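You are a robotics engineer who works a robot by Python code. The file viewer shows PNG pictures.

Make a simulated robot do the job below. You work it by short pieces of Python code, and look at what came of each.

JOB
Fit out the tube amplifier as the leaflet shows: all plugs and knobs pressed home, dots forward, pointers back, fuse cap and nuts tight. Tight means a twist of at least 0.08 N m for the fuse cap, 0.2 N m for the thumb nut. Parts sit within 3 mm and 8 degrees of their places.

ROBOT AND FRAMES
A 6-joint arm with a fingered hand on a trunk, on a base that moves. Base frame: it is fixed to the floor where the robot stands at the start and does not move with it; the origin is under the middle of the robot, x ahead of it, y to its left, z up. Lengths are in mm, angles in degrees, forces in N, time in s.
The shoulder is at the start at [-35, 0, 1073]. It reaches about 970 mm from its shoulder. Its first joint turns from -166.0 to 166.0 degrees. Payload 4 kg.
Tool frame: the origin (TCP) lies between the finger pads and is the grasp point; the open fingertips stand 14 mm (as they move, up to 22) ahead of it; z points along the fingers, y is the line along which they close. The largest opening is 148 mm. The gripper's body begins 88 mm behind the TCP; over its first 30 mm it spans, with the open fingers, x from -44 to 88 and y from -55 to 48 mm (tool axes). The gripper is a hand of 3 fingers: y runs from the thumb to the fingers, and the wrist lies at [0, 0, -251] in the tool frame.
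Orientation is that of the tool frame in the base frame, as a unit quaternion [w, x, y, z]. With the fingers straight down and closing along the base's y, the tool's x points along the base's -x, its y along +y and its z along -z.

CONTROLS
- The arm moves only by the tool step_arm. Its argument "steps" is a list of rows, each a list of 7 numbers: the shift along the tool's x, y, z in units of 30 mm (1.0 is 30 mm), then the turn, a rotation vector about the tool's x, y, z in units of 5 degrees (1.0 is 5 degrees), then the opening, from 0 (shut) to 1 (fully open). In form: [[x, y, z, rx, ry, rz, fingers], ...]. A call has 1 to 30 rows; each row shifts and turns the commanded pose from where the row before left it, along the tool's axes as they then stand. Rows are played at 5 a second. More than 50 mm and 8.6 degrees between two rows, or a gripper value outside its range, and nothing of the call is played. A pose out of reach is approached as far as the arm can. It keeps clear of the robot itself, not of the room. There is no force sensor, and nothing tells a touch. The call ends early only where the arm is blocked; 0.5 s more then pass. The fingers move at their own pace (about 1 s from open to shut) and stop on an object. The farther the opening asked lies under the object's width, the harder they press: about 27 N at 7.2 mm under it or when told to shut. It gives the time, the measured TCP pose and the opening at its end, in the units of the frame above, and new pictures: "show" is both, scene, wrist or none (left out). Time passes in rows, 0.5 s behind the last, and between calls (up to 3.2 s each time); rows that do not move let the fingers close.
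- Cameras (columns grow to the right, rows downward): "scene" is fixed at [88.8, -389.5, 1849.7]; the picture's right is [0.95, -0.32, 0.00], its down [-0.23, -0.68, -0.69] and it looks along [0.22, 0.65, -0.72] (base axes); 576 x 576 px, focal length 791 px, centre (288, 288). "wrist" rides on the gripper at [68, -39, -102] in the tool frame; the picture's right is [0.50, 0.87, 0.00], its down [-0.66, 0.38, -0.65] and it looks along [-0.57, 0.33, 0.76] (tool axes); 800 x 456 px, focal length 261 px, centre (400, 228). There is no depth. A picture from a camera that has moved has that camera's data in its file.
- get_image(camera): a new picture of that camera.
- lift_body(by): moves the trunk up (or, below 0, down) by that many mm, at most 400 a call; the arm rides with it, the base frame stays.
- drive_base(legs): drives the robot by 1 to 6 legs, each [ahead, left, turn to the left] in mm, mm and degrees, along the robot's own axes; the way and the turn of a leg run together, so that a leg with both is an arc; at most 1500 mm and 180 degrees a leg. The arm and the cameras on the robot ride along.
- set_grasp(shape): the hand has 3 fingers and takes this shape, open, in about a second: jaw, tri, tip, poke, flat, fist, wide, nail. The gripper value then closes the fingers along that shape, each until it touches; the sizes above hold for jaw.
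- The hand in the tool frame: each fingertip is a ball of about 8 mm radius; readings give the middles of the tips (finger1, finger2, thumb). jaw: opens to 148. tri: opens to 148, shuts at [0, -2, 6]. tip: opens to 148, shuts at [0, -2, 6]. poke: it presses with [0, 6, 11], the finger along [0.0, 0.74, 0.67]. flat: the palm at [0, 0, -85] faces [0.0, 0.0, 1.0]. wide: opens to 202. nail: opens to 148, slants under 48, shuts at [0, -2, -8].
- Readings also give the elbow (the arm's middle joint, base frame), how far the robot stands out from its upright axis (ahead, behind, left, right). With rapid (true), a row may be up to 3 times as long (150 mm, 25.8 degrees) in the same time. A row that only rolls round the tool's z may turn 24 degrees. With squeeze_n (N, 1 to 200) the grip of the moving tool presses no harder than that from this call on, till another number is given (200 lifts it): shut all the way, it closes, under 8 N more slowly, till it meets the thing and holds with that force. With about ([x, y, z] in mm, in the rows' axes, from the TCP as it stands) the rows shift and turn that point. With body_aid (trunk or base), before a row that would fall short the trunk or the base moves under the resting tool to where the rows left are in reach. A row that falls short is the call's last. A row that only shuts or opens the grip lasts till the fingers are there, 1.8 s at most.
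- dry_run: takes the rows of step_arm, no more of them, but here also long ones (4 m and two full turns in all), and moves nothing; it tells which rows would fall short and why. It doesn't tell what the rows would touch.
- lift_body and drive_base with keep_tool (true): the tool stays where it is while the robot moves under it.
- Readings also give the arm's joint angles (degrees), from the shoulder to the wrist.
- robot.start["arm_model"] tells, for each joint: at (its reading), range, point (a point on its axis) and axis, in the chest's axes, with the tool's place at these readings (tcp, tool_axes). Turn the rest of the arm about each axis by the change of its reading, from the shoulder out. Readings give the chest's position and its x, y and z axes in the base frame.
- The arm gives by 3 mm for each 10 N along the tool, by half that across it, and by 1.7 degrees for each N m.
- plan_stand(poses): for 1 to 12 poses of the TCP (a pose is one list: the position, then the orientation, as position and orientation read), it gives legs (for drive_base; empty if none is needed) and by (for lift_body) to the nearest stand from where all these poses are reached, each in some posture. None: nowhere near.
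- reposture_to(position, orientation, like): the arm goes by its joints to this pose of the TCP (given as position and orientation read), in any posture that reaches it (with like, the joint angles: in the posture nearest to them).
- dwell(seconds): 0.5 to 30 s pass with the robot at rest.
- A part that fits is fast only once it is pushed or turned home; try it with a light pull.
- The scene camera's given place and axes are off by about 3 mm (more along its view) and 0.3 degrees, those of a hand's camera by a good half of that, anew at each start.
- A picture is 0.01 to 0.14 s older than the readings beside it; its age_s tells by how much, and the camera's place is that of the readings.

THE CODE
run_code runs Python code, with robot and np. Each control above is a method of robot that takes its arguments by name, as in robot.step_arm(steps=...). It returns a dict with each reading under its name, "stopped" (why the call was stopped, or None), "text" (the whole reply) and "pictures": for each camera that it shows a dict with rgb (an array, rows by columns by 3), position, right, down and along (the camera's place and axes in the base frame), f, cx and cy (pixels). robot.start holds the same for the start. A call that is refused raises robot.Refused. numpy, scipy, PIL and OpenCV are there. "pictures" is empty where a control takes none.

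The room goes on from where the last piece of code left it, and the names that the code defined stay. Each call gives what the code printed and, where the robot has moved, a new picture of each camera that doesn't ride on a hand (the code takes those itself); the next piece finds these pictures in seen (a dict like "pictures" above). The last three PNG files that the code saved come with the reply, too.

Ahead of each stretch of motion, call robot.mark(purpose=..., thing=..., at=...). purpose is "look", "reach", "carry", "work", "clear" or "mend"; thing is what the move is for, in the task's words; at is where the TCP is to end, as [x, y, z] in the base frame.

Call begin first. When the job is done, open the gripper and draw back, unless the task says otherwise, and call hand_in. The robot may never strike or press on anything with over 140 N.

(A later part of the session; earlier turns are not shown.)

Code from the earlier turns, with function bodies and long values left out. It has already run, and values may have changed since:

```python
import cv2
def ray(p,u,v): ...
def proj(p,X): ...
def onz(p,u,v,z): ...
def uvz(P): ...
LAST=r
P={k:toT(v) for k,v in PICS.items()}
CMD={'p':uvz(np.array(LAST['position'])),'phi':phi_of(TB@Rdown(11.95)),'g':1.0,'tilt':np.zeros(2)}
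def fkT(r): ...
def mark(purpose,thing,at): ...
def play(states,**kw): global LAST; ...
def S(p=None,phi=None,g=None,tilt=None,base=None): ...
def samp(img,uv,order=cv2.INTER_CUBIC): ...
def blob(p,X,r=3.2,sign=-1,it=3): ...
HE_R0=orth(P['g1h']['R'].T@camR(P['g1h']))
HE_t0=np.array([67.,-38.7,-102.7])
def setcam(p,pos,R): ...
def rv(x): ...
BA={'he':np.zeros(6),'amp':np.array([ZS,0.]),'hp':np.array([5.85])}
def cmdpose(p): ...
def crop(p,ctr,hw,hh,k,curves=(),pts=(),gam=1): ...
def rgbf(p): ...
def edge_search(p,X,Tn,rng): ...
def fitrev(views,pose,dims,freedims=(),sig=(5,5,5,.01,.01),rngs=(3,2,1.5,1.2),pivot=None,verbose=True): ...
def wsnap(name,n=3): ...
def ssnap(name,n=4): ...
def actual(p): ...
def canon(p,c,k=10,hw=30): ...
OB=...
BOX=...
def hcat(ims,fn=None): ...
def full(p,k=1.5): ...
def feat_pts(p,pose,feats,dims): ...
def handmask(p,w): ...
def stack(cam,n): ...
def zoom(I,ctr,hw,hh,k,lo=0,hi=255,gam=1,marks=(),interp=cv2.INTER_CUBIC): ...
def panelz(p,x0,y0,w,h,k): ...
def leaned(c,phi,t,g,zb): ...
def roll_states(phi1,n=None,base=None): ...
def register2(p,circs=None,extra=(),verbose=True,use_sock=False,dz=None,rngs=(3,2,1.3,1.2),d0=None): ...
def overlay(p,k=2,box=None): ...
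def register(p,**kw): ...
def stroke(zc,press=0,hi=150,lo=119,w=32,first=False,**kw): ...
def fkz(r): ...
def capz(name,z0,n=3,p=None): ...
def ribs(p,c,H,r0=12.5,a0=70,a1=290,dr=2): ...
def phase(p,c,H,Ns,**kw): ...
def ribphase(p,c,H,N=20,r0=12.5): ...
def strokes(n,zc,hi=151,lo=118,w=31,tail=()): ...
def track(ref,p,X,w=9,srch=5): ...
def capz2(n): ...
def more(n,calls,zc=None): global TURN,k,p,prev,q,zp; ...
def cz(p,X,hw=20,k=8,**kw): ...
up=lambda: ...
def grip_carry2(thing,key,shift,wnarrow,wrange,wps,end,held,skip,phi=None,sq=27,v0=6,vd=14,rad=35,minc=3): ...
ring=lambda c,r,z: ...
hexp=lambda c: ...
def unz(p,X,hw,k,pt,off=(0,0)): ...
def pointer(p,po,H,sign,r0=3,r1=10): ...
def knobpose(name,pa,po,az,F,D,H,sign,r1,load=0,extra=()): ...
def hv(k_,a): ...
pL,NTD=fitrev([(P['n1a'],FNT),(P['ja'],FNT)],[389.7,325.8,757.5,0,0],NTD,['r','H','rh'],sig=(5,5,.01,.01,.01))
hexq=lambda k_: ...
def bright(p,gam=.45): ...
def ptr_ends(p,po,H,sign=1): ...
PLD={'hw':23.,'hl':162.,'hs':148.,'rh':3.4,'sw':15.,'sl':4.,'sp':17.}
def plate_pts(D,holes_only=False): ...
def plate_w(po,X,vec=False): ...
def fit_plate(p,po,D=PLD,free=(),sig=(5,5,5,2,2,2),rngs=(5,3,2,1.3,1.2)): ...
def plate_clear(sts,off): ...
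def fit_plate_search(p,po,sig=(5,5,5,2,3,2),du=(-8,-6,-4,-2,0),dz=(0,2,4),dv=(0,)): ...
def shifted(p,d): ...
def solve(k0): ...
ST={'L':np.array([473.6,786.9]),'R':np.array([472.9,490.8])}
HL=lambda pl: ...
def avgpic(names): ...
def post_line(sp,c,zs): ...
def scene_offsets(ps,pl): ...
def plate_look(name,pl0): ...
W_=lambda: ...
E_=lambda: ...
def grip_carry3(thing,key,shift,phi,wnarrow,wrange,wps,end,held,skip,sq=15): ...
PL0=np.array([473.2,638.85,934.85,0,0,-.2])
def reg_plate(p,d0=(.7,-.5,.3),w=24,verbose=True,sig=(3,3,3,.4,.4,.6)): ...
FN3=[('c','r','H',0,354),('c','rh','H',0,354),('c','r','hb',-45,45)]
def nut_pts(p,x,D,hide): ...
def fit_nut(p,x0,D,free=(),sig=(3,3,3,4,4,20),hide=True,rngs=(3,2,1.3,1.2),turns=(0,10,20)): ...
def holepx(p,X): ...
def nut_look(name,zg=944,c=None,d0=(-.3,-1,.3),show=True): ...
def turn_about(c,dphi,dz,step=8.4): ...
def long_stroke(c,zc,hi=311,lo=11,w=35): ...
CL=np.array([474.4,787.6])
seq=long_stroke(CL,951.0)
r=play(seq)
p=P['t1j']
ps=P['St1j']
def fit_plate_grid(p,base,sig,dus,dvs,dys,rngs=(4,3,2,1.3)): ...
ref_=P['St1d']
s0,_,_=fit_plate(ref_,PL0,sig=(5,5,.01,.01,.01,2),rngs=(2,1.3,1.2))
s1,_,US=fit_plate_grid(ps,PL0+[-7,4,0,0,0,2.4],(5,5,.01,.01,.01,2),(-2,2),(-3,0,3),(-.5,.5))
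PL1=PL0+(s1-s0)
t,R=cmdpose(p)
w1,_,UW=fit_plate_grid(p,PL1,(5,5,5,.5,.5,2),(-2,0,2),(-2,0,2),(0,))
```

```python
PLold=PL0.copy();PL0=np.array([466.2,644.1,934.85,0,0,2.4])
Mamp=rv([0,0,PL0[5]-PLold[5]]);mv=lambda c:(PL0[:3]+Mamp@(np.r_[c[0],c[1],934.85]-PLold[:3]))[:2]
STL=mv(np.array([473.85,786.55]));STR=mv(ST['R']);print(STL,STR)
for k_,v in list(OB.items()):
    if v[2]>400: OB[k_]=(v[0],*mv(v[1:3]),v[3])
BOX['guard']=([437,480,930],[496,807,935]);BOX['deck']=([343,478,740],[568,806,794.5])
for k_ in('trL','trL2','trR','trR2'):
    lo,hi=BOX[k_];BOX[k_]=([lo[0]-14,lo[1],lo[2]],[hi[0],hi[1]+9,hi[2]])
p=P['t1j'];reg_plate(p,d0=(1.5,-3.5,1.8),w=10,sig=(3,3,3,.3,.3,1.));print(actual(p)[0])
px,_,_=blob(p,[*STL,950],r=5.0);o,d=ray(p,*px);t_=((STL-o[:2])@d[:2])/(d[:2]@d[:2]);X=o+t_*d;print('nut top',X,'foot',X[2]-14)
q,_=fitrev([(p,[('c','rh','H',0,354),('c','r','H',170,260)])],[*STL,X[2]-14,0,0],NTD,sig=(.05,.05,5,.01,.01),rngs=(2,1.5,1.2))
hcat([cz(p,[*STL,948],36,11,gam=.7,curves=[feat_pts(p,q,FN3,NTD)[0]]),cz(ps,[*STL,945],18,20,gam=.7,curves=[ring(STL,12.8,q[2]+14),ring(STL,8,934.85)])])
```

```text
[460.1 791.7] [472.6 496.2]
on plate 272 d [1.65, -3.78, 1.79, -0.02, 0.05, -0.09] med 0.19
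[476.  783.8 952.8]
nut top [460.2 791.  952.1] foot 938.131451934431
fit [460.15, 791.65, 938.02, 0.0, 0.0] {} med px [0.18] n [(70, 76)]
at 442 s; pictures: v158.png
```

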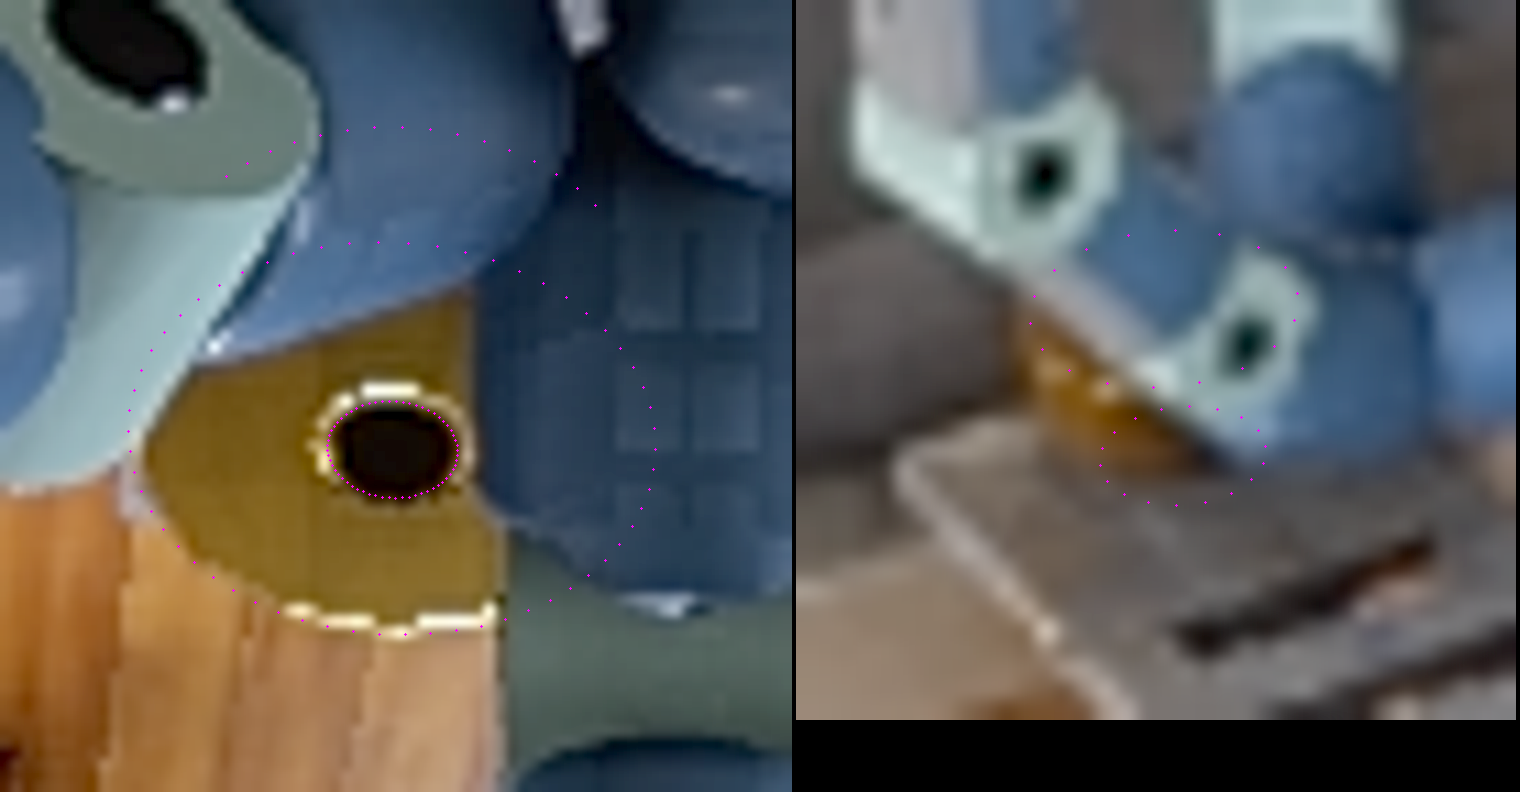

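```python
x_,y_,z_=CMD['p'];CL=STL+[.4,1.1]
seq=[S([x_+4,y_-4,z_+1]),S([x_+9,y_-8,z_+3]),S([x_+10,y_-9,z_+11]),S([x_+6,y_-6,z_+19],g=30/148),S([*((CL+[x_+6,y_-6])/2),z_+21],g=38/148),S([*CL,z_+20],g=38/148)]
mark('mend','thumb nut',seq[-1]['p']);r=play(seq);print(r['fingertips'])
p=wsnap('t1k',6);reg_plate(p,d0=(-.4,-1.1,.3),w=36,sig=(3,3,3,.3,.3,1.));print(actual(p)[0])
FN3=[('c','r','H',0,354),('c','rh','H',0,354),('c','r','hb',-45,45)]
q,_=fitrev([(p,FN3)],[*STL,937.5,0,0],NTD,sig=(.05,.3,5,.01,.01),rngs=(3,2,1.5,1.2))
q2,_=fitrev([(p,FN3)],[*STL,937.5,0,0],NTD,sig=(2,2,5,2,2),rngs=(3,2,1.5,1.2))
ps=ssnap('St1k',8)
hcat([cz(p,[*STL,945],32,12,gam=.7,curves=[feat_pts(p,q,FN3,NTD)[0]]),cz(ps,[*STL,945],18,20,gam=.7,curves=[ring(STL,12.8,q[2]+14),ring(STL,8,934.85)])])
```

```text
t 443.2 cmd [460.5 792.8 971. ] 11.0 read-cmd [-0.9 -1.1  1.6] rot [0.14, 0.08, 0.13] w 39.3 q [-47.1, 34.9, 0.0, 72.0, -7.6, 66.5, 158.0] chestz 1077.5
[[22.5, 13.6, 5.7], [-24.3, 13.8, 5.5], [0.1, -28.1, 6.6]]
on plate 301 d [-0.06, -0.67, 0.63, 0.04, 0.03, 0.14] med 0.17
[460.5 792.1 971.6]
fit [460.14, 791.57, 938.4, 0.0, -0.0] {} med px [0.19] n [(88, 136)]
fit [457.18, 791.01, 932.85, 0.8, -1.58] {} med px [0.21] n [(135, 136)]
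at 443 s; pictures: scene, v159.png
```

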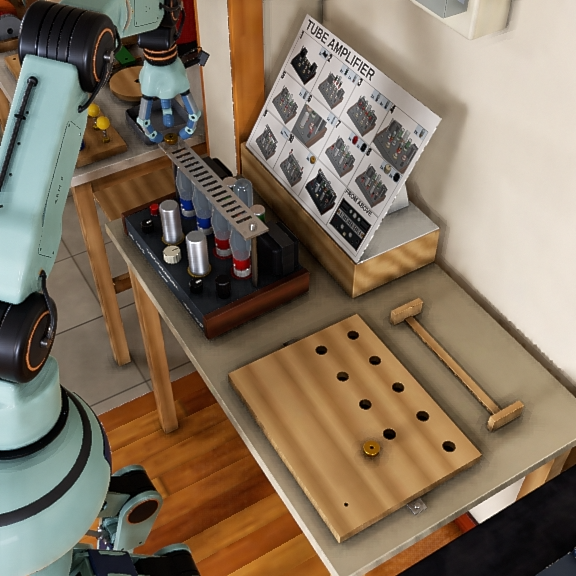

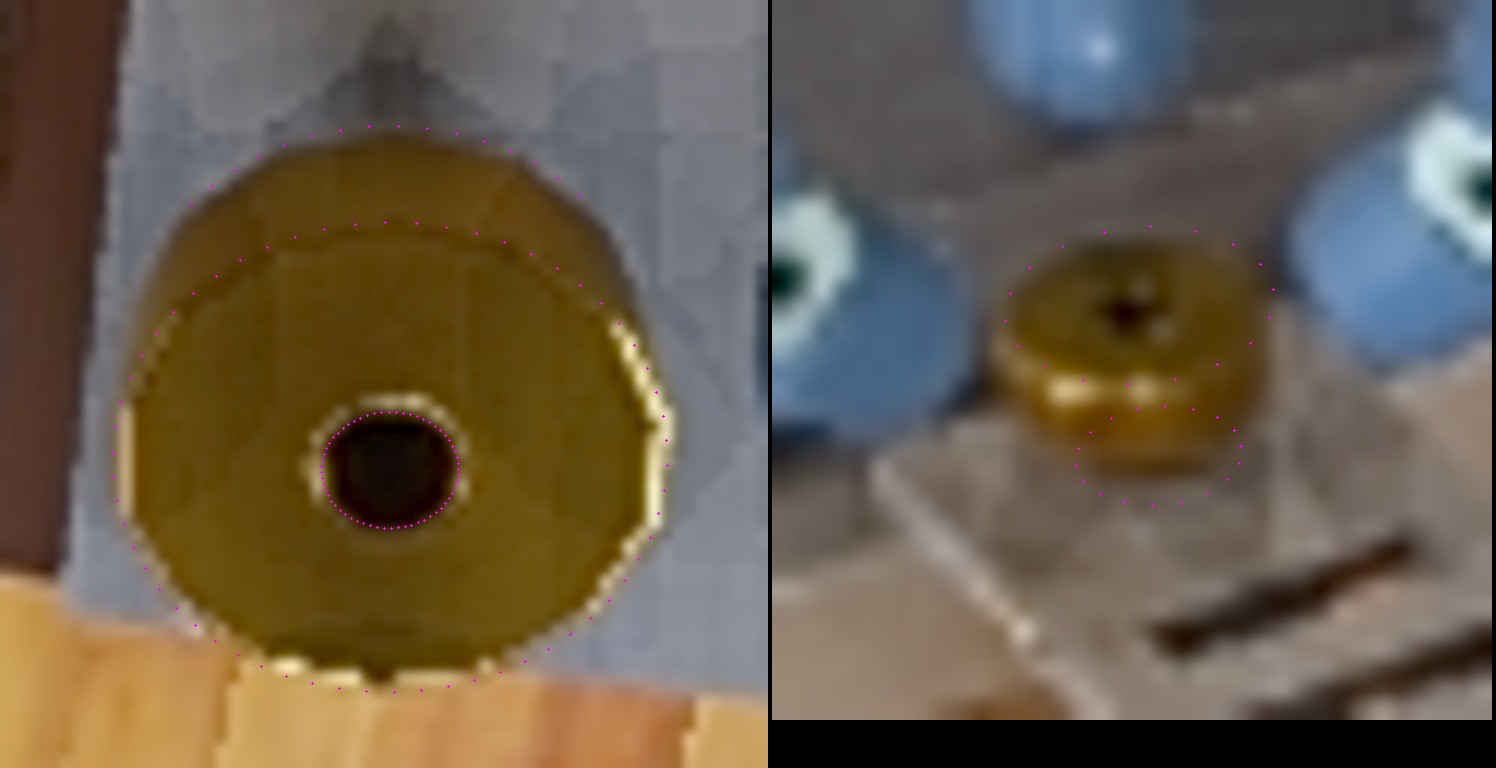

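```python
def scene_on_plate(ps,masky=None):
    ps['mask']=np.zeros((576,800),bool)
    if masky is not None: ps['mask'][:masky,:]=True
    s,_,_=fit_plate(ps,PL0+[.5,1.1,0,0,0,0],sig=(5,5,.01,.01,.01,2),rngs=(2,1.3,1.2));return s
s2=scene_on_plate(ps,143);dL=HL(s2)[0]-HL(PL0)[0];print('scene offset at L',dL);ps2=shifted(ps,-dL)
def nut_tri(p,ps2,c):
    pw,_,_=blob(p,[*c,951.5],r=5.0);qw,_=fitrev([(p,FN3[:2])],[*c,937.5,0,0],dict(NTD,r=12.5),sig=(3,3,.01,.01,.01),rngs=(3,2,1.2),verbose=False);pw2=proj(p,qw[:3]+[0,0,14])
    pS,_,_=blob(ps2,[c[0]-1,c[1],951.5],r=6);qS,_=fitrev([(ps2,[('c','r','H',90,270),('c','r','hb',-70,70),('s','r','hb','H')])],[c[0]-1,c[1],937,0,0],dict(NTD,r=12.5),sig=(3,3,.01,.01,.01),rngs=(2,1.3,1.2),verbose=False);pS2=proj(ps2,qS[:3]+[0,0,14])
    for a in (pw,pw2):
        for b in (pS,pS2):
            o,d=ray(p,*a);f=lambda t:np.linalg.norm(proj(ps2,o+t*d)-b);t=min(np.arange(120,170,.05),key=f);print(np.round(o+t*d,2),round(f(t),2))
nut_tri(p,ps2,STL);print('plate hole',HL(PL0)[0])
ims=[]
for n,c in [('t1f',[473.85,786.65]),('t1g',[473.85,786.65]),('t1h',[473.85,786.65]),('t1i',[473.85,786.65]),('t1k',STL)]:
    im=canon(P[n],np.r_[c,952.2],k=25,hw=6).astype(float);ims.append((255*np.clip(im/70,0,1)**.8).astype(np.uint8))
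hcat(ims)
```

```text
plate [466.69, 645.08, 934.85, -0.0, -0.0, 2.31] {} {np.str_('end'): (14, 0.11), np.str_('front'): (38, 0.18), np.str_('back'): (82, 0.17), np.str_('slot'): (233, 0.27), np.str_('hole'): (18, 0.63)}
scene offset at L [ 0.7  1.  -0. ]
[459.2 791.4 950.9] 0.39
[459.  791.3 950.5] 0.09
[459.3 791.4 950.8] 0.44
[459.1 791.3 950.4] 0.15
plate hole [460.  792.  934.9]
at 443 s; pictures: v160.png
```

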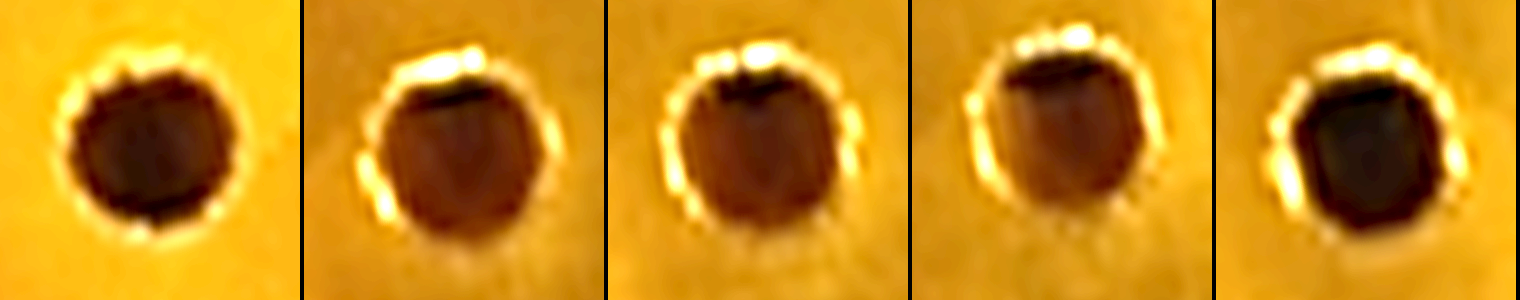

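```python
CL=np.array([459.6,792.2])
r1=roll_states(115,n=5);seq=r1+[S([*CL,962],123,base=r1[-1]),S([*CL,954],131,base=r1[-1]),S([*CL,950.6],131,base=r1[-1])]
mark('mend','thumb nut',seq[-1]['p']);r=play(seq)
p2=wsnap('t1l',6);reg_plate(p2,d0=(-.2,-.8,.3),w=36,sig=(3,3,3,.3,.3,1.));print(actual(p2)[0])
ND=dict(NTD,r=12.55)
q,_=fitrev([(P['t1k'],FN3),(p2,FN3)],[459.5,791.5,936.8,0,0],ND,sig=(3,3,5,.01,.01),rngs=(3,2,1.5,1.2))
q,d_=fitrev([(P['t1k'],FN3),(p2,FN3)],q,ND,['r','rh','hb'],sig=(3,3,5,2,2),rngs=(2,1.5,1.2))
hcat([cz(p2,[*q[:2],945],36,11,gam=.7,curves=[feat_pts(p2,q,FN3,d_)[0]]),full(p2,1)])
```

```text
t 445.3 cmd [459.6 792.2 950.6] 131.0 read-cmd [ 0.5 -1.1  2.4] rot [0.0, 0.0, 0.26] w 39.6 q [-46.9, 35.8, 0.0, 73.8, -8.0, 63.9, 38.2] chestz 1077.5
on plate 124 d [-0.52, -0.14, 2.12, 0.21, -0.4, 0.27] med 0.18
[459.1 792.1 952.7]
fit [459.35, 791.45, 936.88, -0.0, -0.0] {} med px [0.31, 0.2] n [(133, 136), (124, 136)]
fit [459.82, 791.39, 936.9, -0.25, -2.09] {'r': 12.36, 'rh': 3.15, 'hb': 4.93} med px [0.16, 0.21] n [(134, 136), (128, 136)]
at 445 s; pictures: scene, v161.png
```

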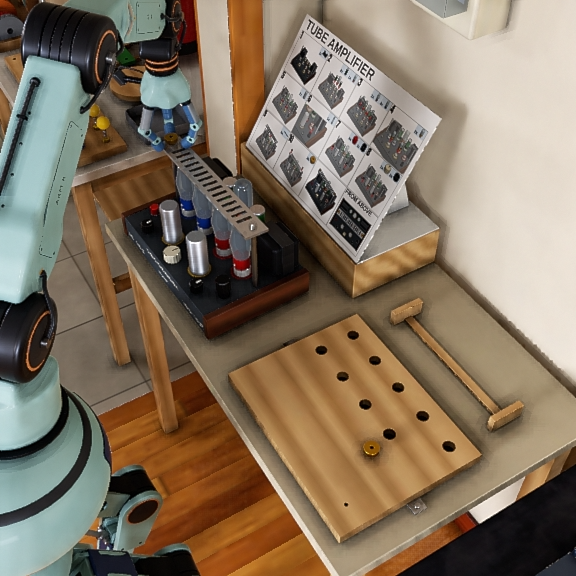

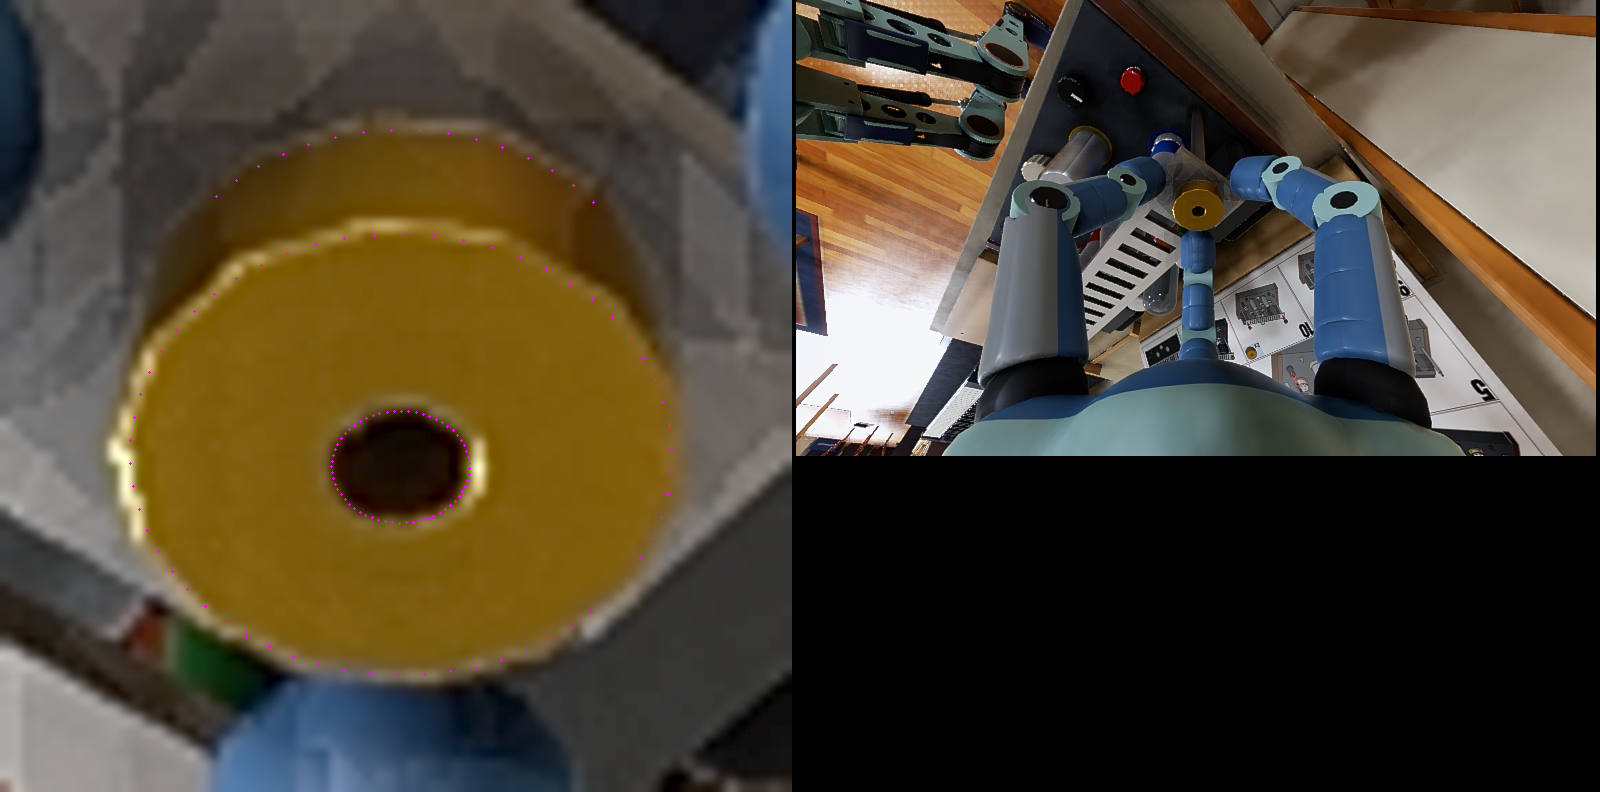

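```python
STL=np.array([459.4,791.45]);CL=np.array([459.7,791.7]);NTD.update(r=12.55)
a=S([*CL,949.6],g=31/148);b=S(g=17/148,base=a)
seq=[a,b,b]+roll_states(11,n=6,base=b)
mark('work','thumb nut',a['p']);r=play(seq,squeeze_n=8);print(r['fingertips'])
pq,q=nut_look('t1m',937,c=STL,d0=(-.2,-.8,.6))
```

```text
t 447.6 cmd [459.7 791.7 949.6] 11.0 read-cmd [ 0.1 -0.8  1.3] rot [0.03, 0.11, 0.01] w 30.2 q [-46.8, 35.9, 0.0, 73.9, -7.7, 63.7, 158.2] chestz 1077.5
[[16.1, 9.1, 4.1], [-15.9, 8.9, 4.3], [-0.2, -19.0, 4.1]]
on plate 272 d [-0.18, -1.12, 0.84, 0.05, 0.1, 0.1] med 0.17
t1m hand [459.5 790.6 950.4] nut foot z 937.1 beside the axis [ 0.  -0.1] in hand -13.34 px [401.5 213.5] tip twist [-0.5  0.8 -0.6] tips z [4.1 4.3 4.1]
at 448 s; pictures: scene, v162.png
```

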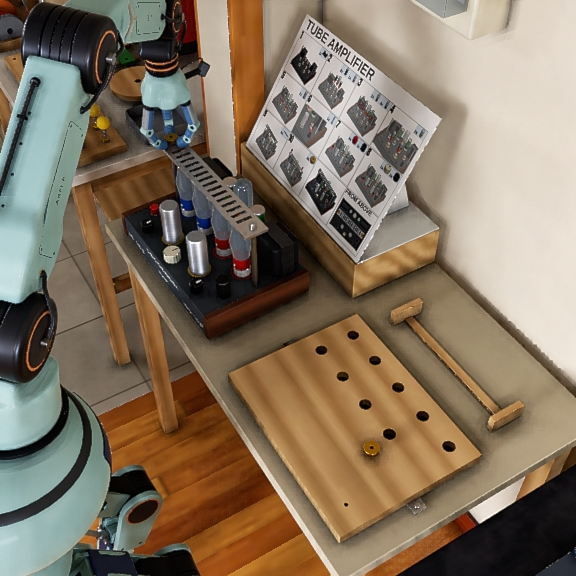

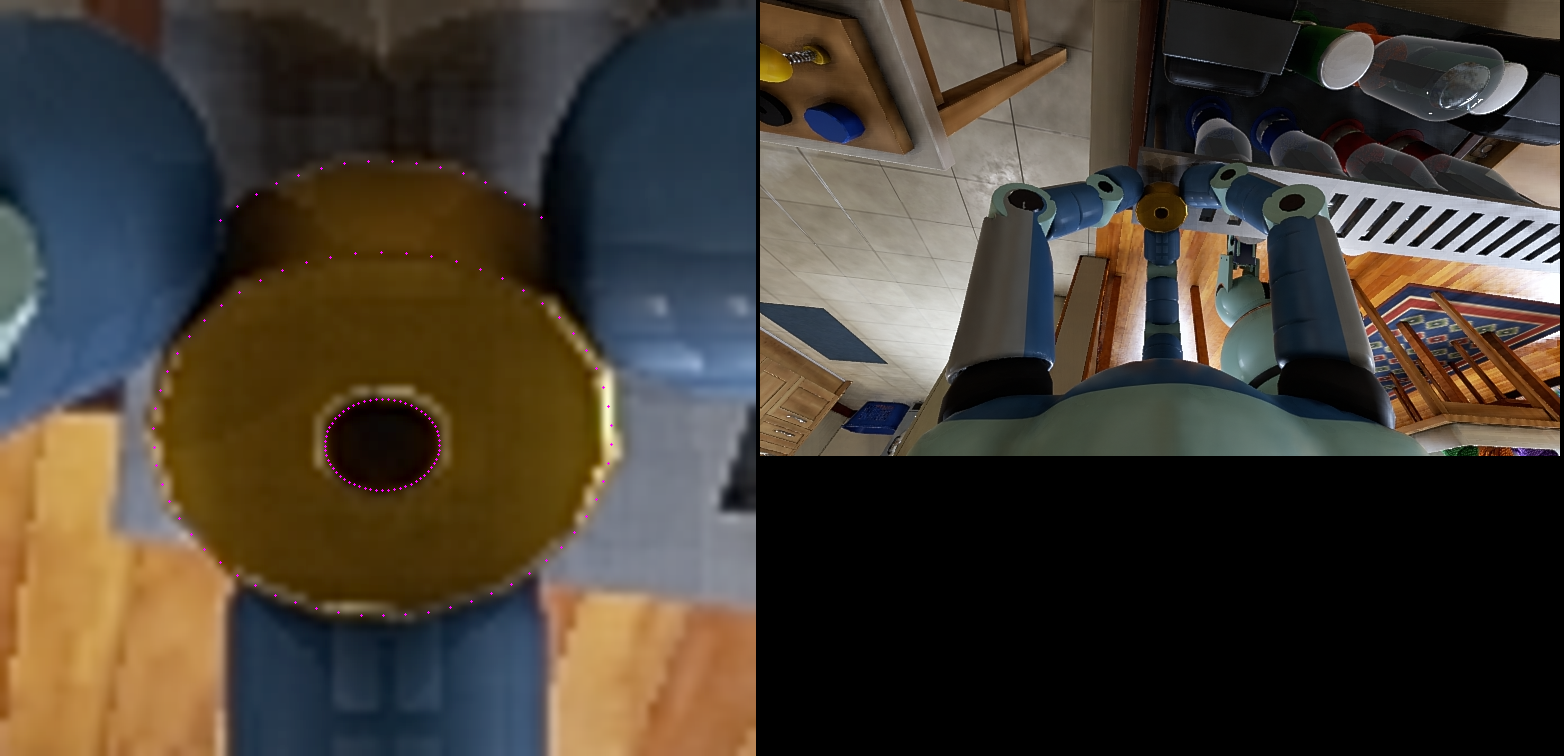

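```python
NK=[0]
def nut_strokes(n,zc,hi=131,lo=11,wo=33,wc=17,sq=8,tag='t1s',dzs=.3,zg=936.5,d0=(-.2,-1,.8)):
    for i in range(n):
        b=S(g=wo/148);st_=[b];z=zc-dzs*i
        if np.abs(b['p']-[*CL,z]).max()>.05: b=S([*CL,z],b['phi']+8,base=b);st_.append(b)
        r_=roll_states(hi,n=int(np.ceil((hi-b['phi'])/23.5)),base=b);st_+=r_;b=S(g=wc/148,base=r_[-1]);st_+=[b,b]
        st_+=roll_states(lo,n=int(np.ceil((hi-lo)/20.1)),base=b)
        r=play(st_,squeeze_n=sq);NK[0]+=1
        p,q=nut_look(f'{tag}{NK[0]}',zg,c=STL,d0=d0,show=False)
        tp=np.array(r['fingertips']);tw=(np.degrees(np.arctan2(tp[:,1],tp[:,0]))-[30,150,-90])[:2].mean();off=np.hypot(*(actual(p)[0][:2]-STL))
        if tw<-7 or p['d'][5]>.35 or off>2.2 or abs(np.hypot(tp[:,0],tp[:,1]).mean()-18)>2: print('stop: twist',round(tw,1),'wrist',round(p['d'][5],2),'off',round(off,1));break
    hcat([cz(p,[*STL,q[2]+8],42,9,gam=.8,curves=[feat_pts(p,q,FN3,NTD)[0]]),full(p,1)]);return p,q
pq,q=nut_strokes(3,949.4,dzs=.15)
```

```text
t 451.6 cmd [459.7 791.7 949.4] 11.0 read-cmd [ 0.8 -1.3  1.7] rot [0.14, 0.08, 0.13] w 28.3 q [-46.7, 35.8, 0.0, 74.0, -7.7, 63.6, 158.0] chestz 1077.5
on plate 269 d [0.73, -0.67, 0.95, 0.06, 0.55, 0.04] med 0.18
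t1s1 hand [460.4 791.  950.4] nut foot z 936.14 beside the axis [-0.2  1.1] in hand -14.21 px [399.5 214. ] tip twist [-24.2 -12.1   0.3] tips z [2.5 3.9 5.3]
stop: twist -18.1 wrist 0.04 off 1.1
at 452 s; pictures: scene, v163.png
```

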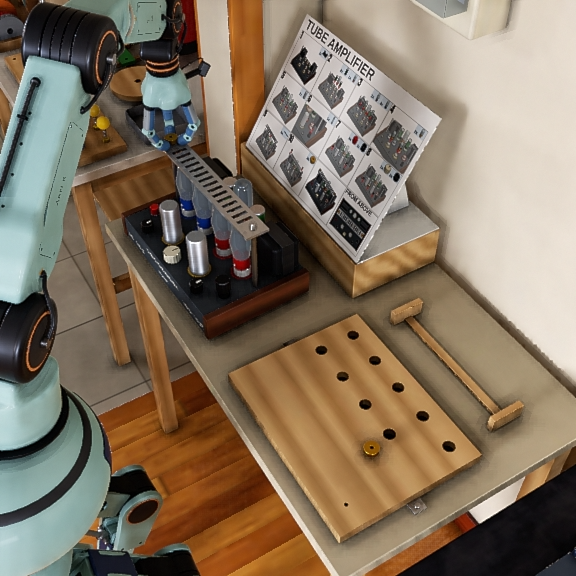

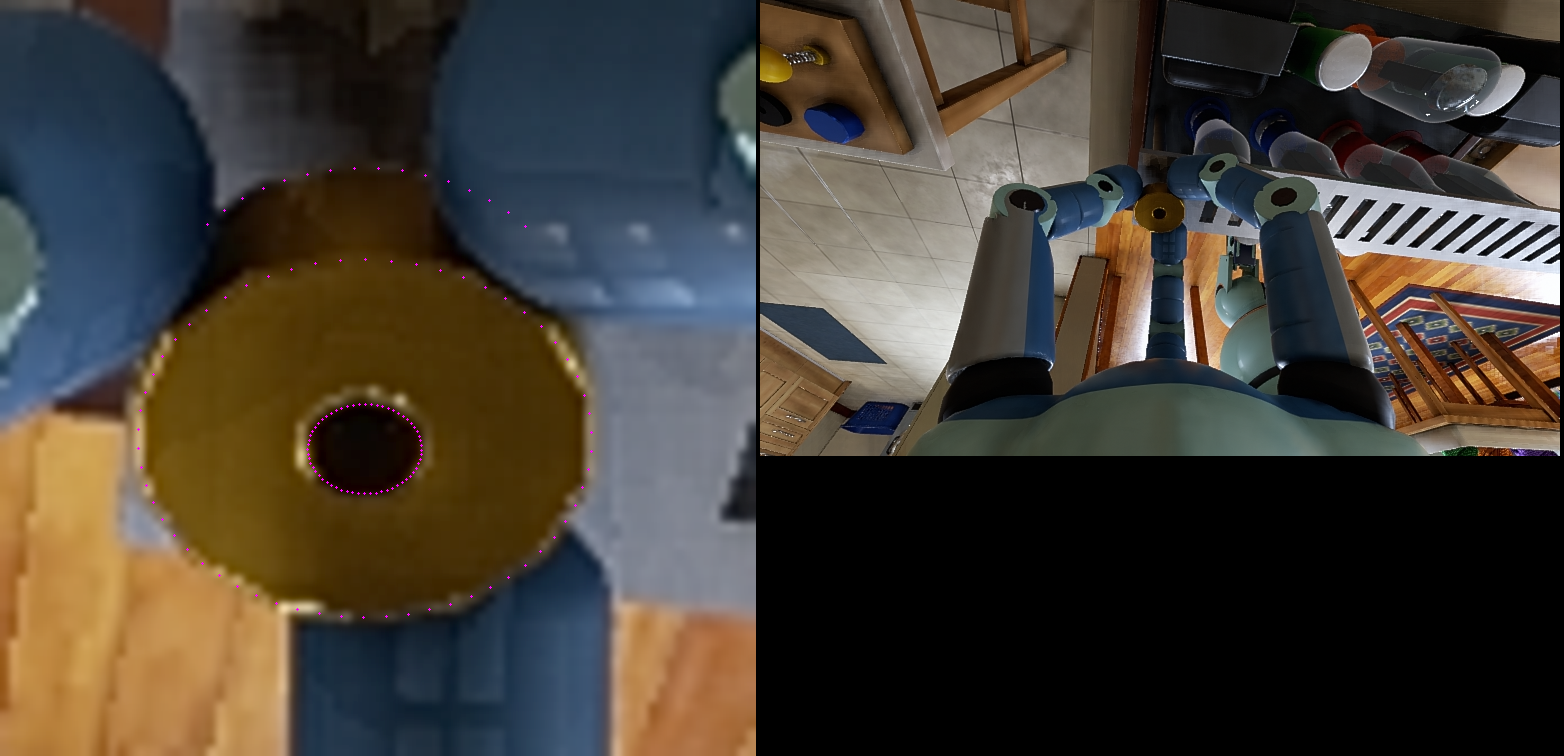

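```python
def nut_phase(p,q):
    """turn of the twelve corners, 0 to 30 degrees, from the top rim"""
    a=np.radians(np.arange(0,360,2.));X=np.stack([q[0]+12.6*np.cos(a),q[1]+12.6*np.sin(a),0*a+q[2]+14],-1);e,n,ok=edge_search(p,X,np.stack([-np.sin(a),np.cos(a),0*a],-1),1.5)
    W=np.array([onz(p,*x,q[2]+14) for x in e]);r=np.hypot(*(W[:,:2]-q[:2]).T);ac=np.arctan2(*(p['position'][:2]-q[:2])[::-1]);rel=np.abs((np.degrees(a-ac)+180)%360-180);ok&=rel>65
    A=np.stack([np.ones_like(a),np.cos(a),np.sin(a),np.cos(2*a),np.sin(2*a),np.cos(12*a),np.sin(12*a)],-1)[ok];c=np.linalg.lstsq(A,r[ok],rcond=None)[0];return round(np.degrees(np.arctan2(c[6],c[5]))/12%30,1),round(float(np.hypot(c[5],c[6])),2)
print('phase before',nut_phase(pq,q))
def tighten(name,z,hi=41,lo=11,sq=22,wc=10,wo=33,zg=936.2,d0=(0,-1,.8)):
    b=S(g=wo/148);st_=[b]
    if np.abs(b['p']-[*CL,z]).max()>.05: b=S([*CL,z],b['phi']+8,base=b);st_.append(b)
    r_=roll_states(hi,n=max(1,int(np.ceil((hi-b['phi'])/23.5))),base=b);st_+=r_;b=S(g=wc/148,base=r_[-1]);st_+=[b,b,b]+roll_states(lo,n=3,base=b)
    r=play(st_,squeeze_n=sq);p,q=nut_look(name,zg,c=STL,d0=d0);print('phase',nut_phase(p,q),'q7',r['joint angles'][6]);return p,q
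pq,q=tighten('t1n',949.4)
```

```text
phase before (np.float64(25.0), 0.03)
t 454.9 cmd [459.7 791.7 949.4] 11.0 read-cmd [-1.1 -0.9  1. ] rot [-0.08, 0.14, 0.36] w 29.1 q [-46.8, 35.9, 0.0, 74.0, -7.7, 63.7, 157.8] chestz 1077.5
on plate 274 d [-0.91, -0.47, 0.37, -0.06, 0.03, 0.31] med 0.19
t1n hand [458.8 791.2 949.8] nut foot z 936.46 beside the axis [-0.2  0.9] in hand -13.31 px [400.9 212.6] tip twist [-19.7 -15.   -0.3] tips z [3.6 2.2 4.3]
phase (np.float64(4.4), 0.07) q7 157.8
at 455 s; pictures: scene, v164.png
```

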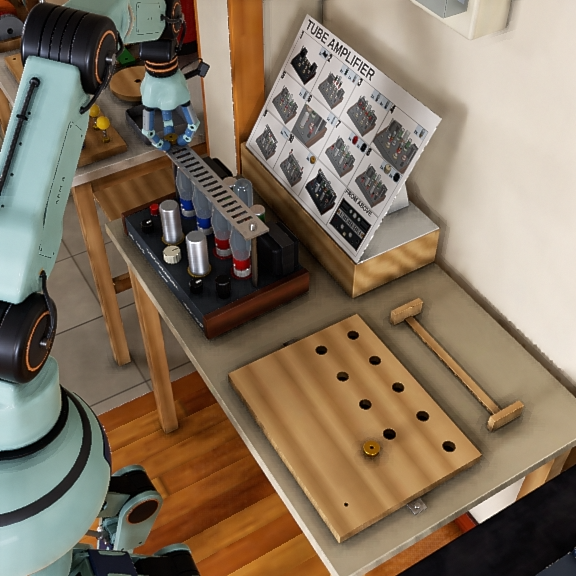

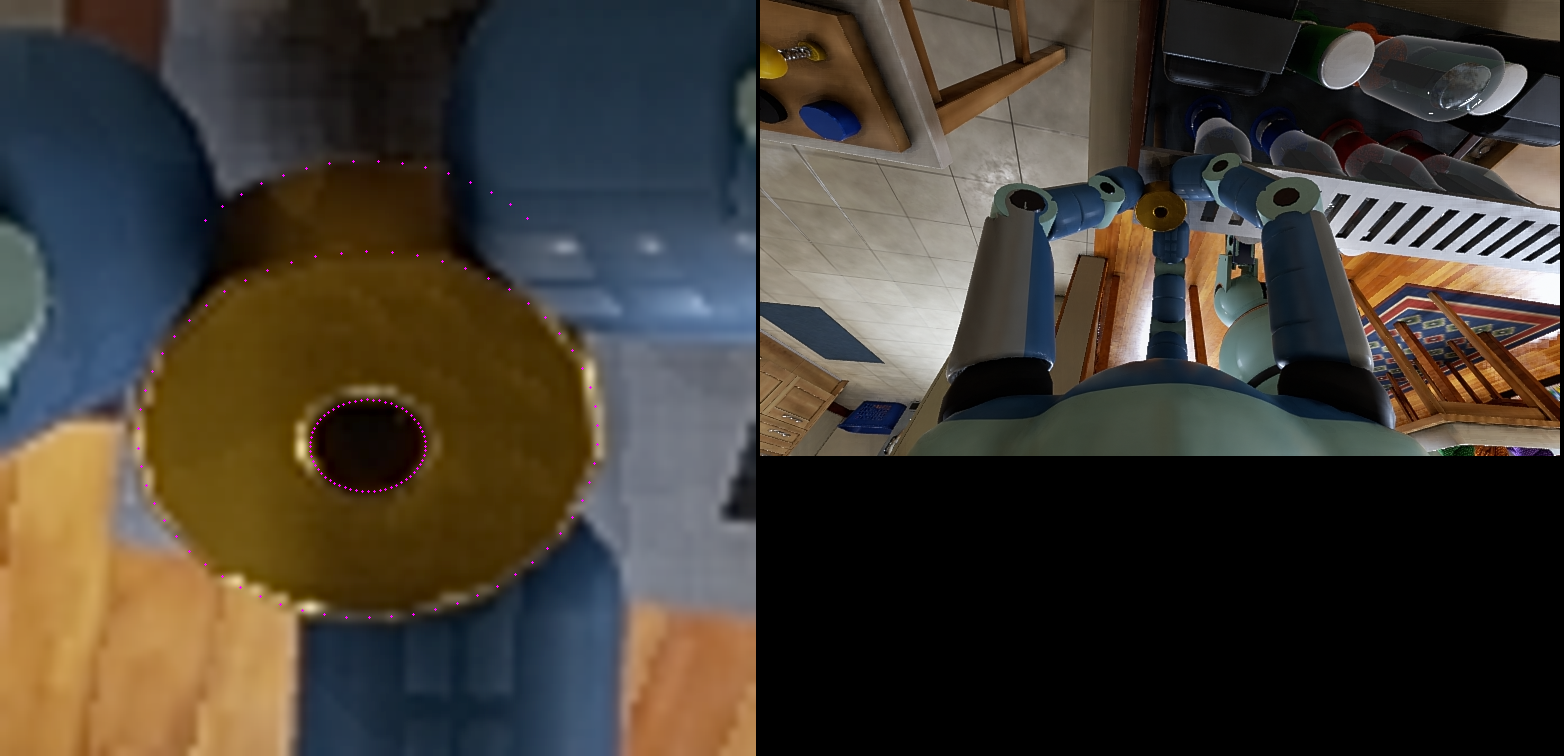

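```python
b=S(g=0);r=play([b,b,b,b]+roll_states(2,n=2,base=b),squeeze_n=200);print(r['fingertips'])
pq,q=nut_look('t1o',936.2,c=STL,d0=(-.5,-.7,.5))
c_=lambda n:cv2.resize(canon(P[n],np.r_[STL+[-.2,.9],950.4],k=10,hw=18),None,fx=1,fy=1)
hcat([c_(n) for n in ['t1m','t1s1','t1n','t1o']])
```

```text
t 456.5 cmd [459.7 791.7 949.4] 2.0 read-cmd [-1.1 -0.9  0.8] rot [-0.07, 0.15, 0.26] w 29.1 q [-46.8, 36.0, 0.0, 73.9, -7.8, 63.8, 167.0] chestz 1077.5
[[18.8, 2.8, 3.5], [-11.8, 11.8, 2.2], [-0.1, -19.6, 4.3]]
on plate 235 d [-0.96, -0.52, 0.23, -0.13, 0.04, 0.2] med 0.18
t1o hand [458.7 791.2 949.6] nut foot z 936.62 beside the axis [-0.   0.9] in hand -13.01 px [400.6 213. ] tip twist [-21.5 -15.   -0.3] tips z [3.5 2.2 4.3]
at 457 s; pictures: scene, v165.png, v166.png
```

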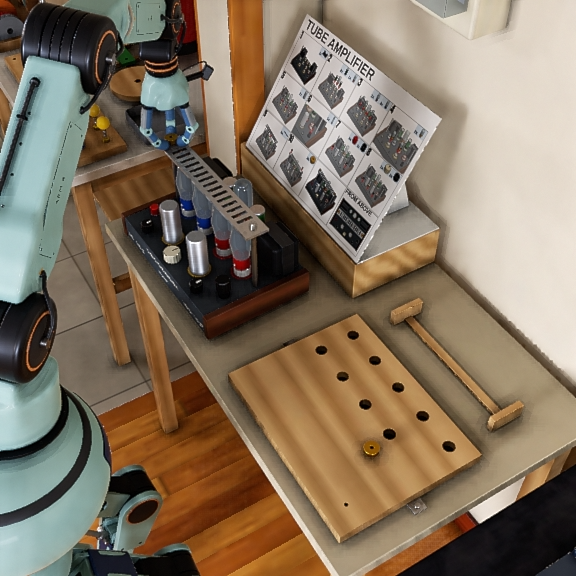

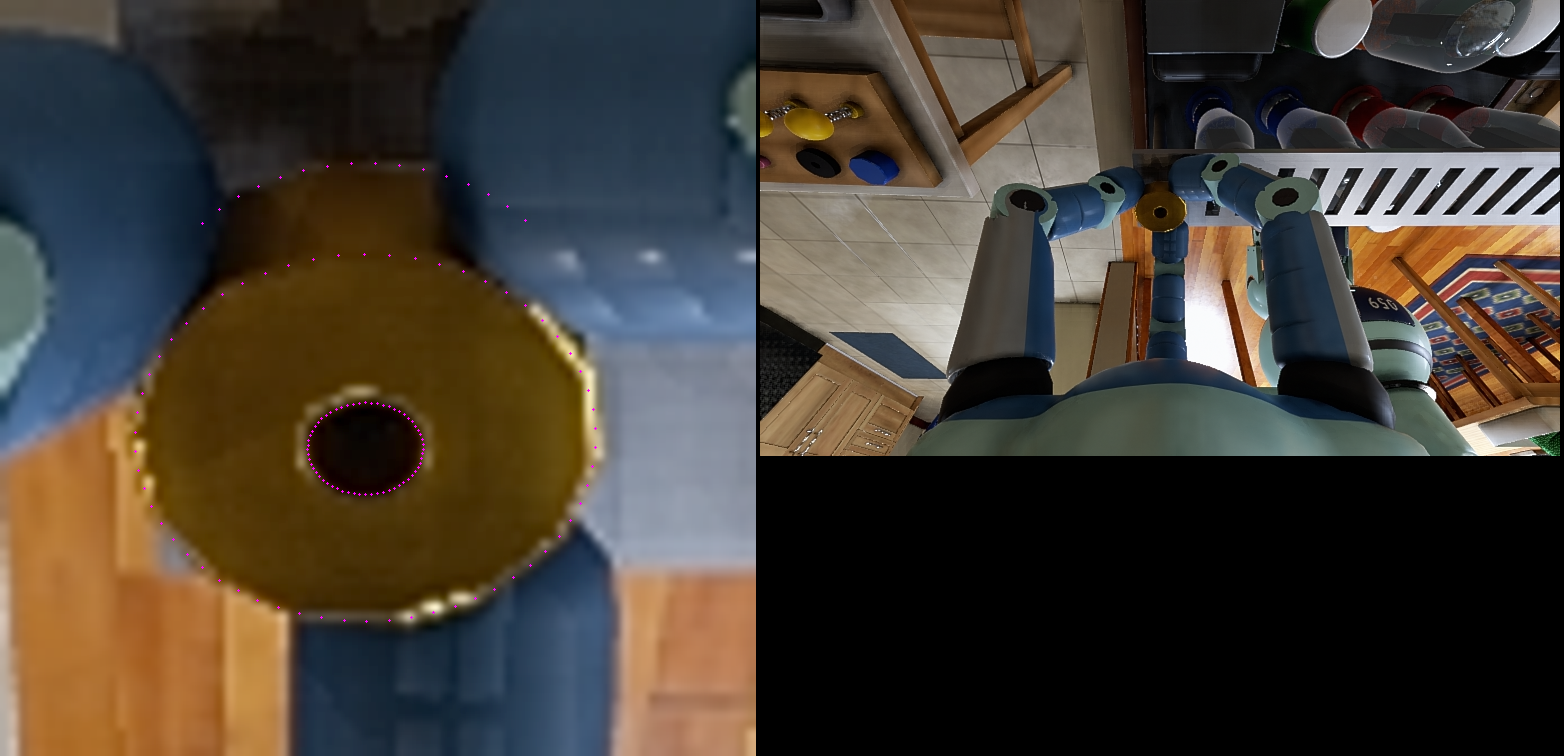

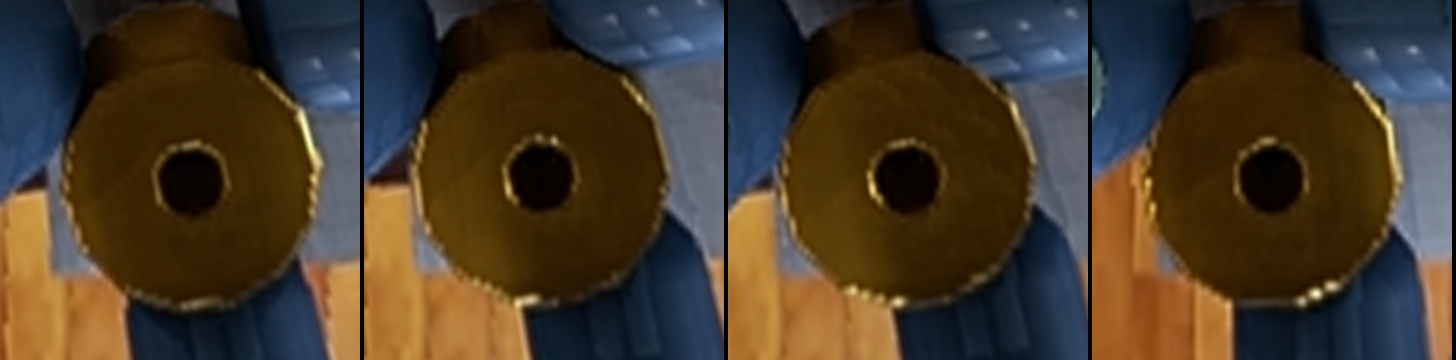

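```python
def poly_phase(p,c,z):
    """direction of the nut's corners (0-30 deg) by matching a 12-gon to the edge strength of the far rim"""
    g=rgbf(p);ac=np.degrees(np.arctan2(*(p['position'][:2]-c)[::-1]));best=[]
    a=np.radians(ac+np.arange(70,291,2.))
    def score(ph,du,dv,R):
        rel=(np.degrees(a)-ph)%30-15;r=R*np.cos(np.radians(15))/np.cos(np.radians(rel));o=[]
        for dr in(-.3,.3): o.append(samp(g,proj(p,np.stack([c[0]+du+(r+dr)*np.cos(a),c[1]+dv+(r+dr)*np.sin(a),0*a+z],-1))[None])[0])
        return np.minimum(np.linalg.norm(o[0]-o[1],axis=-1),45).mean()
    from scipy.optimize import minimize
    for ph in range(0,30,5):
        s=minimize(lambda x:-score(x[0],x[1],x[2],x[3]),[ph,0,0,13.0],method='Nelder-Mead',options={'initial_simplex':[[ph,0,0,13],[ph+3,0,0,13],[ph,.3,0,13],[ph,0,.3,13],[ph,0,0,13.2]],'maxfev':150});best.append((s.fun,s.x))
    f,x=min(best,key=lambda b:b[0]);return round(float(x[0]%30),1)
def step_look(name,d0=(-.5,-.7,.4)):
    p,q=nut_look(name,936.3,c=STL,d0=d0,show=False);p['q']=q;ph=poly_phase(p,q[:2],q[2]+13.8);print('   corners at',ph,'wrist twist',round(p['d'][5],2));return p,q
for n in ['t1m','t1s1','t1n','t1o']:
    p=P[n];px,_,_=blob(p,[*STL,950.5],r=5.5);X=onz(p,*px,950.4);print(n,poly_phase(p,X[:2],950.2))
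CL=CL+[.2,.3]
b=S(g=33/148);b2=S([*CL,949.3],b['phi']+8,base=b);r_=roll_states(77,n=3,base=b2);c_=S(g=0,base=r_[-1])
r=play([b,b2]+r_+[c_,c_,c_]+roll_states(47,n=3,base=c_),squeeze_n=200);print(r['fingertips'])
names=['t1p1'];p,q=step_look('t1p1')
for i,ph in enumerate((32,17,2)):
    if p['d'][5]>.55 or np.hypot(*(actual(p)[0][:2]-q[:2]))>3: break
    r=play(roll_states(ph,n=2));names.append(f't1p{i+2}');p,q=step_look(names[-1])
hcat([canon(P[n],np.r_[P[n]['q'][:2],P[n]['q'][2]+14],k=10,hw=18) for n in names])
```

```text
t1m 15.8
t1s1 17.2
t1n 28.1
t1o 13.4
t 460.0 cmd [459.9 792.  949.3] 47.0 read-cmd [ 1.6 -1.   0. ] rot [0.1, 0.23, 0.45] w 29.1 q [-46.7, 36.3, 0.0, 73.4, -7.6, 64.0, 121.6] chestz 1077.6
[[15.7, -4.0, 1.4], [-8.2, 15.9, 2.4], [0.4, -18.5, 3.8]]
on plate 79 d [1.7, 0.86, -0.93, -0.14, 0.01, 0.1] med 0.16
t1p1 hand [461.6 792.9 948.4] nut foot z 935.32 beside the axis [-0.6  0.6] in hand -13.05 px [400. 218.] tip twist [-44.3 -32.7   1.2] tips z [1.4 2.4 3.8]
   corners at 25.2 wrist twist 0.1
t 461.0 cmd [459.9 792.  949.3] 32.0 read-cmd [ 3.1 -0.4  1.3] rot [0.01, 0.11, 0.37] w 29.1 q [-46.6, 36.2, 0.0, 73.3, -7.7, 64.1, 136.5] chestz 1077.4
on plate 122 d [-2.45, -1.8, -2.06, -0.25, 0.3, -0.31] med 0.38
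t1p2 hand [457.4 790.2 947.2] nut foot z 918.07 beside the axis [-2.5  4.6] in hand -29.17 px [392.8 191.5] tip twist [-32.3 -15.9   1.2] tips z [1.5 2.7 3.8]
   corners at 0.8 wrist twist -0.31
at 461 s; pictures: scene, v167.png
```

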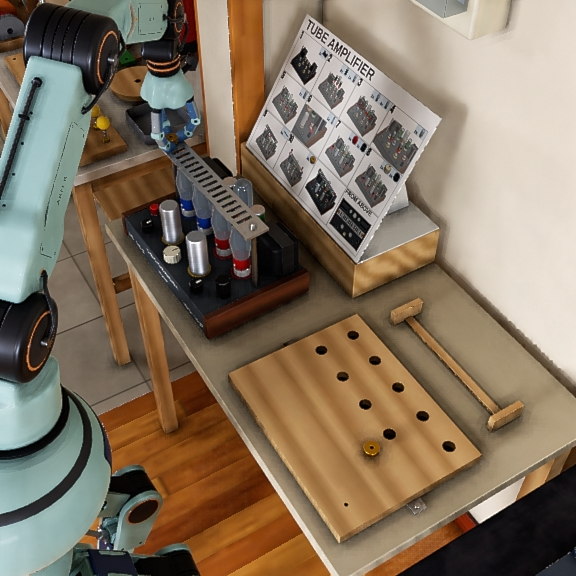

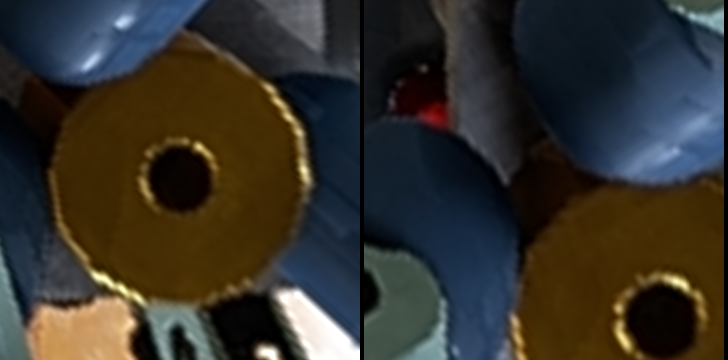

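```python
ps=ssnap('St1p',8);s3=scene_on_plate(ps,150);print('amp shift since last',np.round(s3-s2,2))
for n in ['t1p1','t1p2']:
    p=P[n];rd=uvz(np.array(p['read']['position']))-p['cmd']['p'];reg_plate(p,d0=tuple(rd-[.3,0,.5]),sig=(1.5,1.5,1.5,.2,.2,.6));print(n,rd,p['read']['fingertips'])
    px,_,_=blob(p,onz(p,400,216,950.4),r=5.5);X=onz(p,*px,950.4);print('nut at',X,'hand',actual(p)[0],'corners',poly_phase(p,X[:2],950.2));p['q']=np.r_[X[:2],936.4]
hcat([crop(P[n],(430,250),130,110,3,curves=[P[n]['used']]) for n in ['t1p1','t1p2']])
hcat([canon(P[n],np.r_[onz(P[n],*blob(P[n],onz(P[n],400,214,950.4),r=5.5)[0],950.4)],k=11,hw=17) for n in ['t1n','t1o','t1p1','t1p2']])
```

```text
plate [466.48, 644.53, 934.85, -0.0, -0.0, 2.74] {} {np.str_('end'): (13, 0.21), np.str_('front'): (55, 0.4), np.str_('back'): (74, 0.56), np.str_('slot'): (225, 0.21), np.str_('hole'): (18, 0.64)}
amp shift since last [-0.2 -0.6  0.   0.  -0.   0.4]
on plate 80 d [1.69, 0.76, -0.96, -0.09, 0.02, 0.07] med 0.16
t1p1 [ 1.6 -1.   0. ] [[15.7, -4.0, 1.4], [-8.2, 15.9, 2.4], [0.4, -18.5, 3.8]]
nut at [459.4 792.6 950.4] hand [461.6 792.8 948.3] corners 24.5
on plate 169 d [4.03, 0.19, 1.24, 0.3, 0.4, 0.32] med 0.32
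t1p2 [ 3.1 -0.4  1.3] [[15.2, -0.6, 1.5], [-12.9, 13.3, 2.7], [0.4, -18.5, 3.8]]
nut at [459.5 792.4 950.4] hand [463.9 792.2 950.5] corners 14.9
crop origin 300 140 k 3
crop origin 300 140 k 3
at 461 s; pictures: v168.png, v169.png
```

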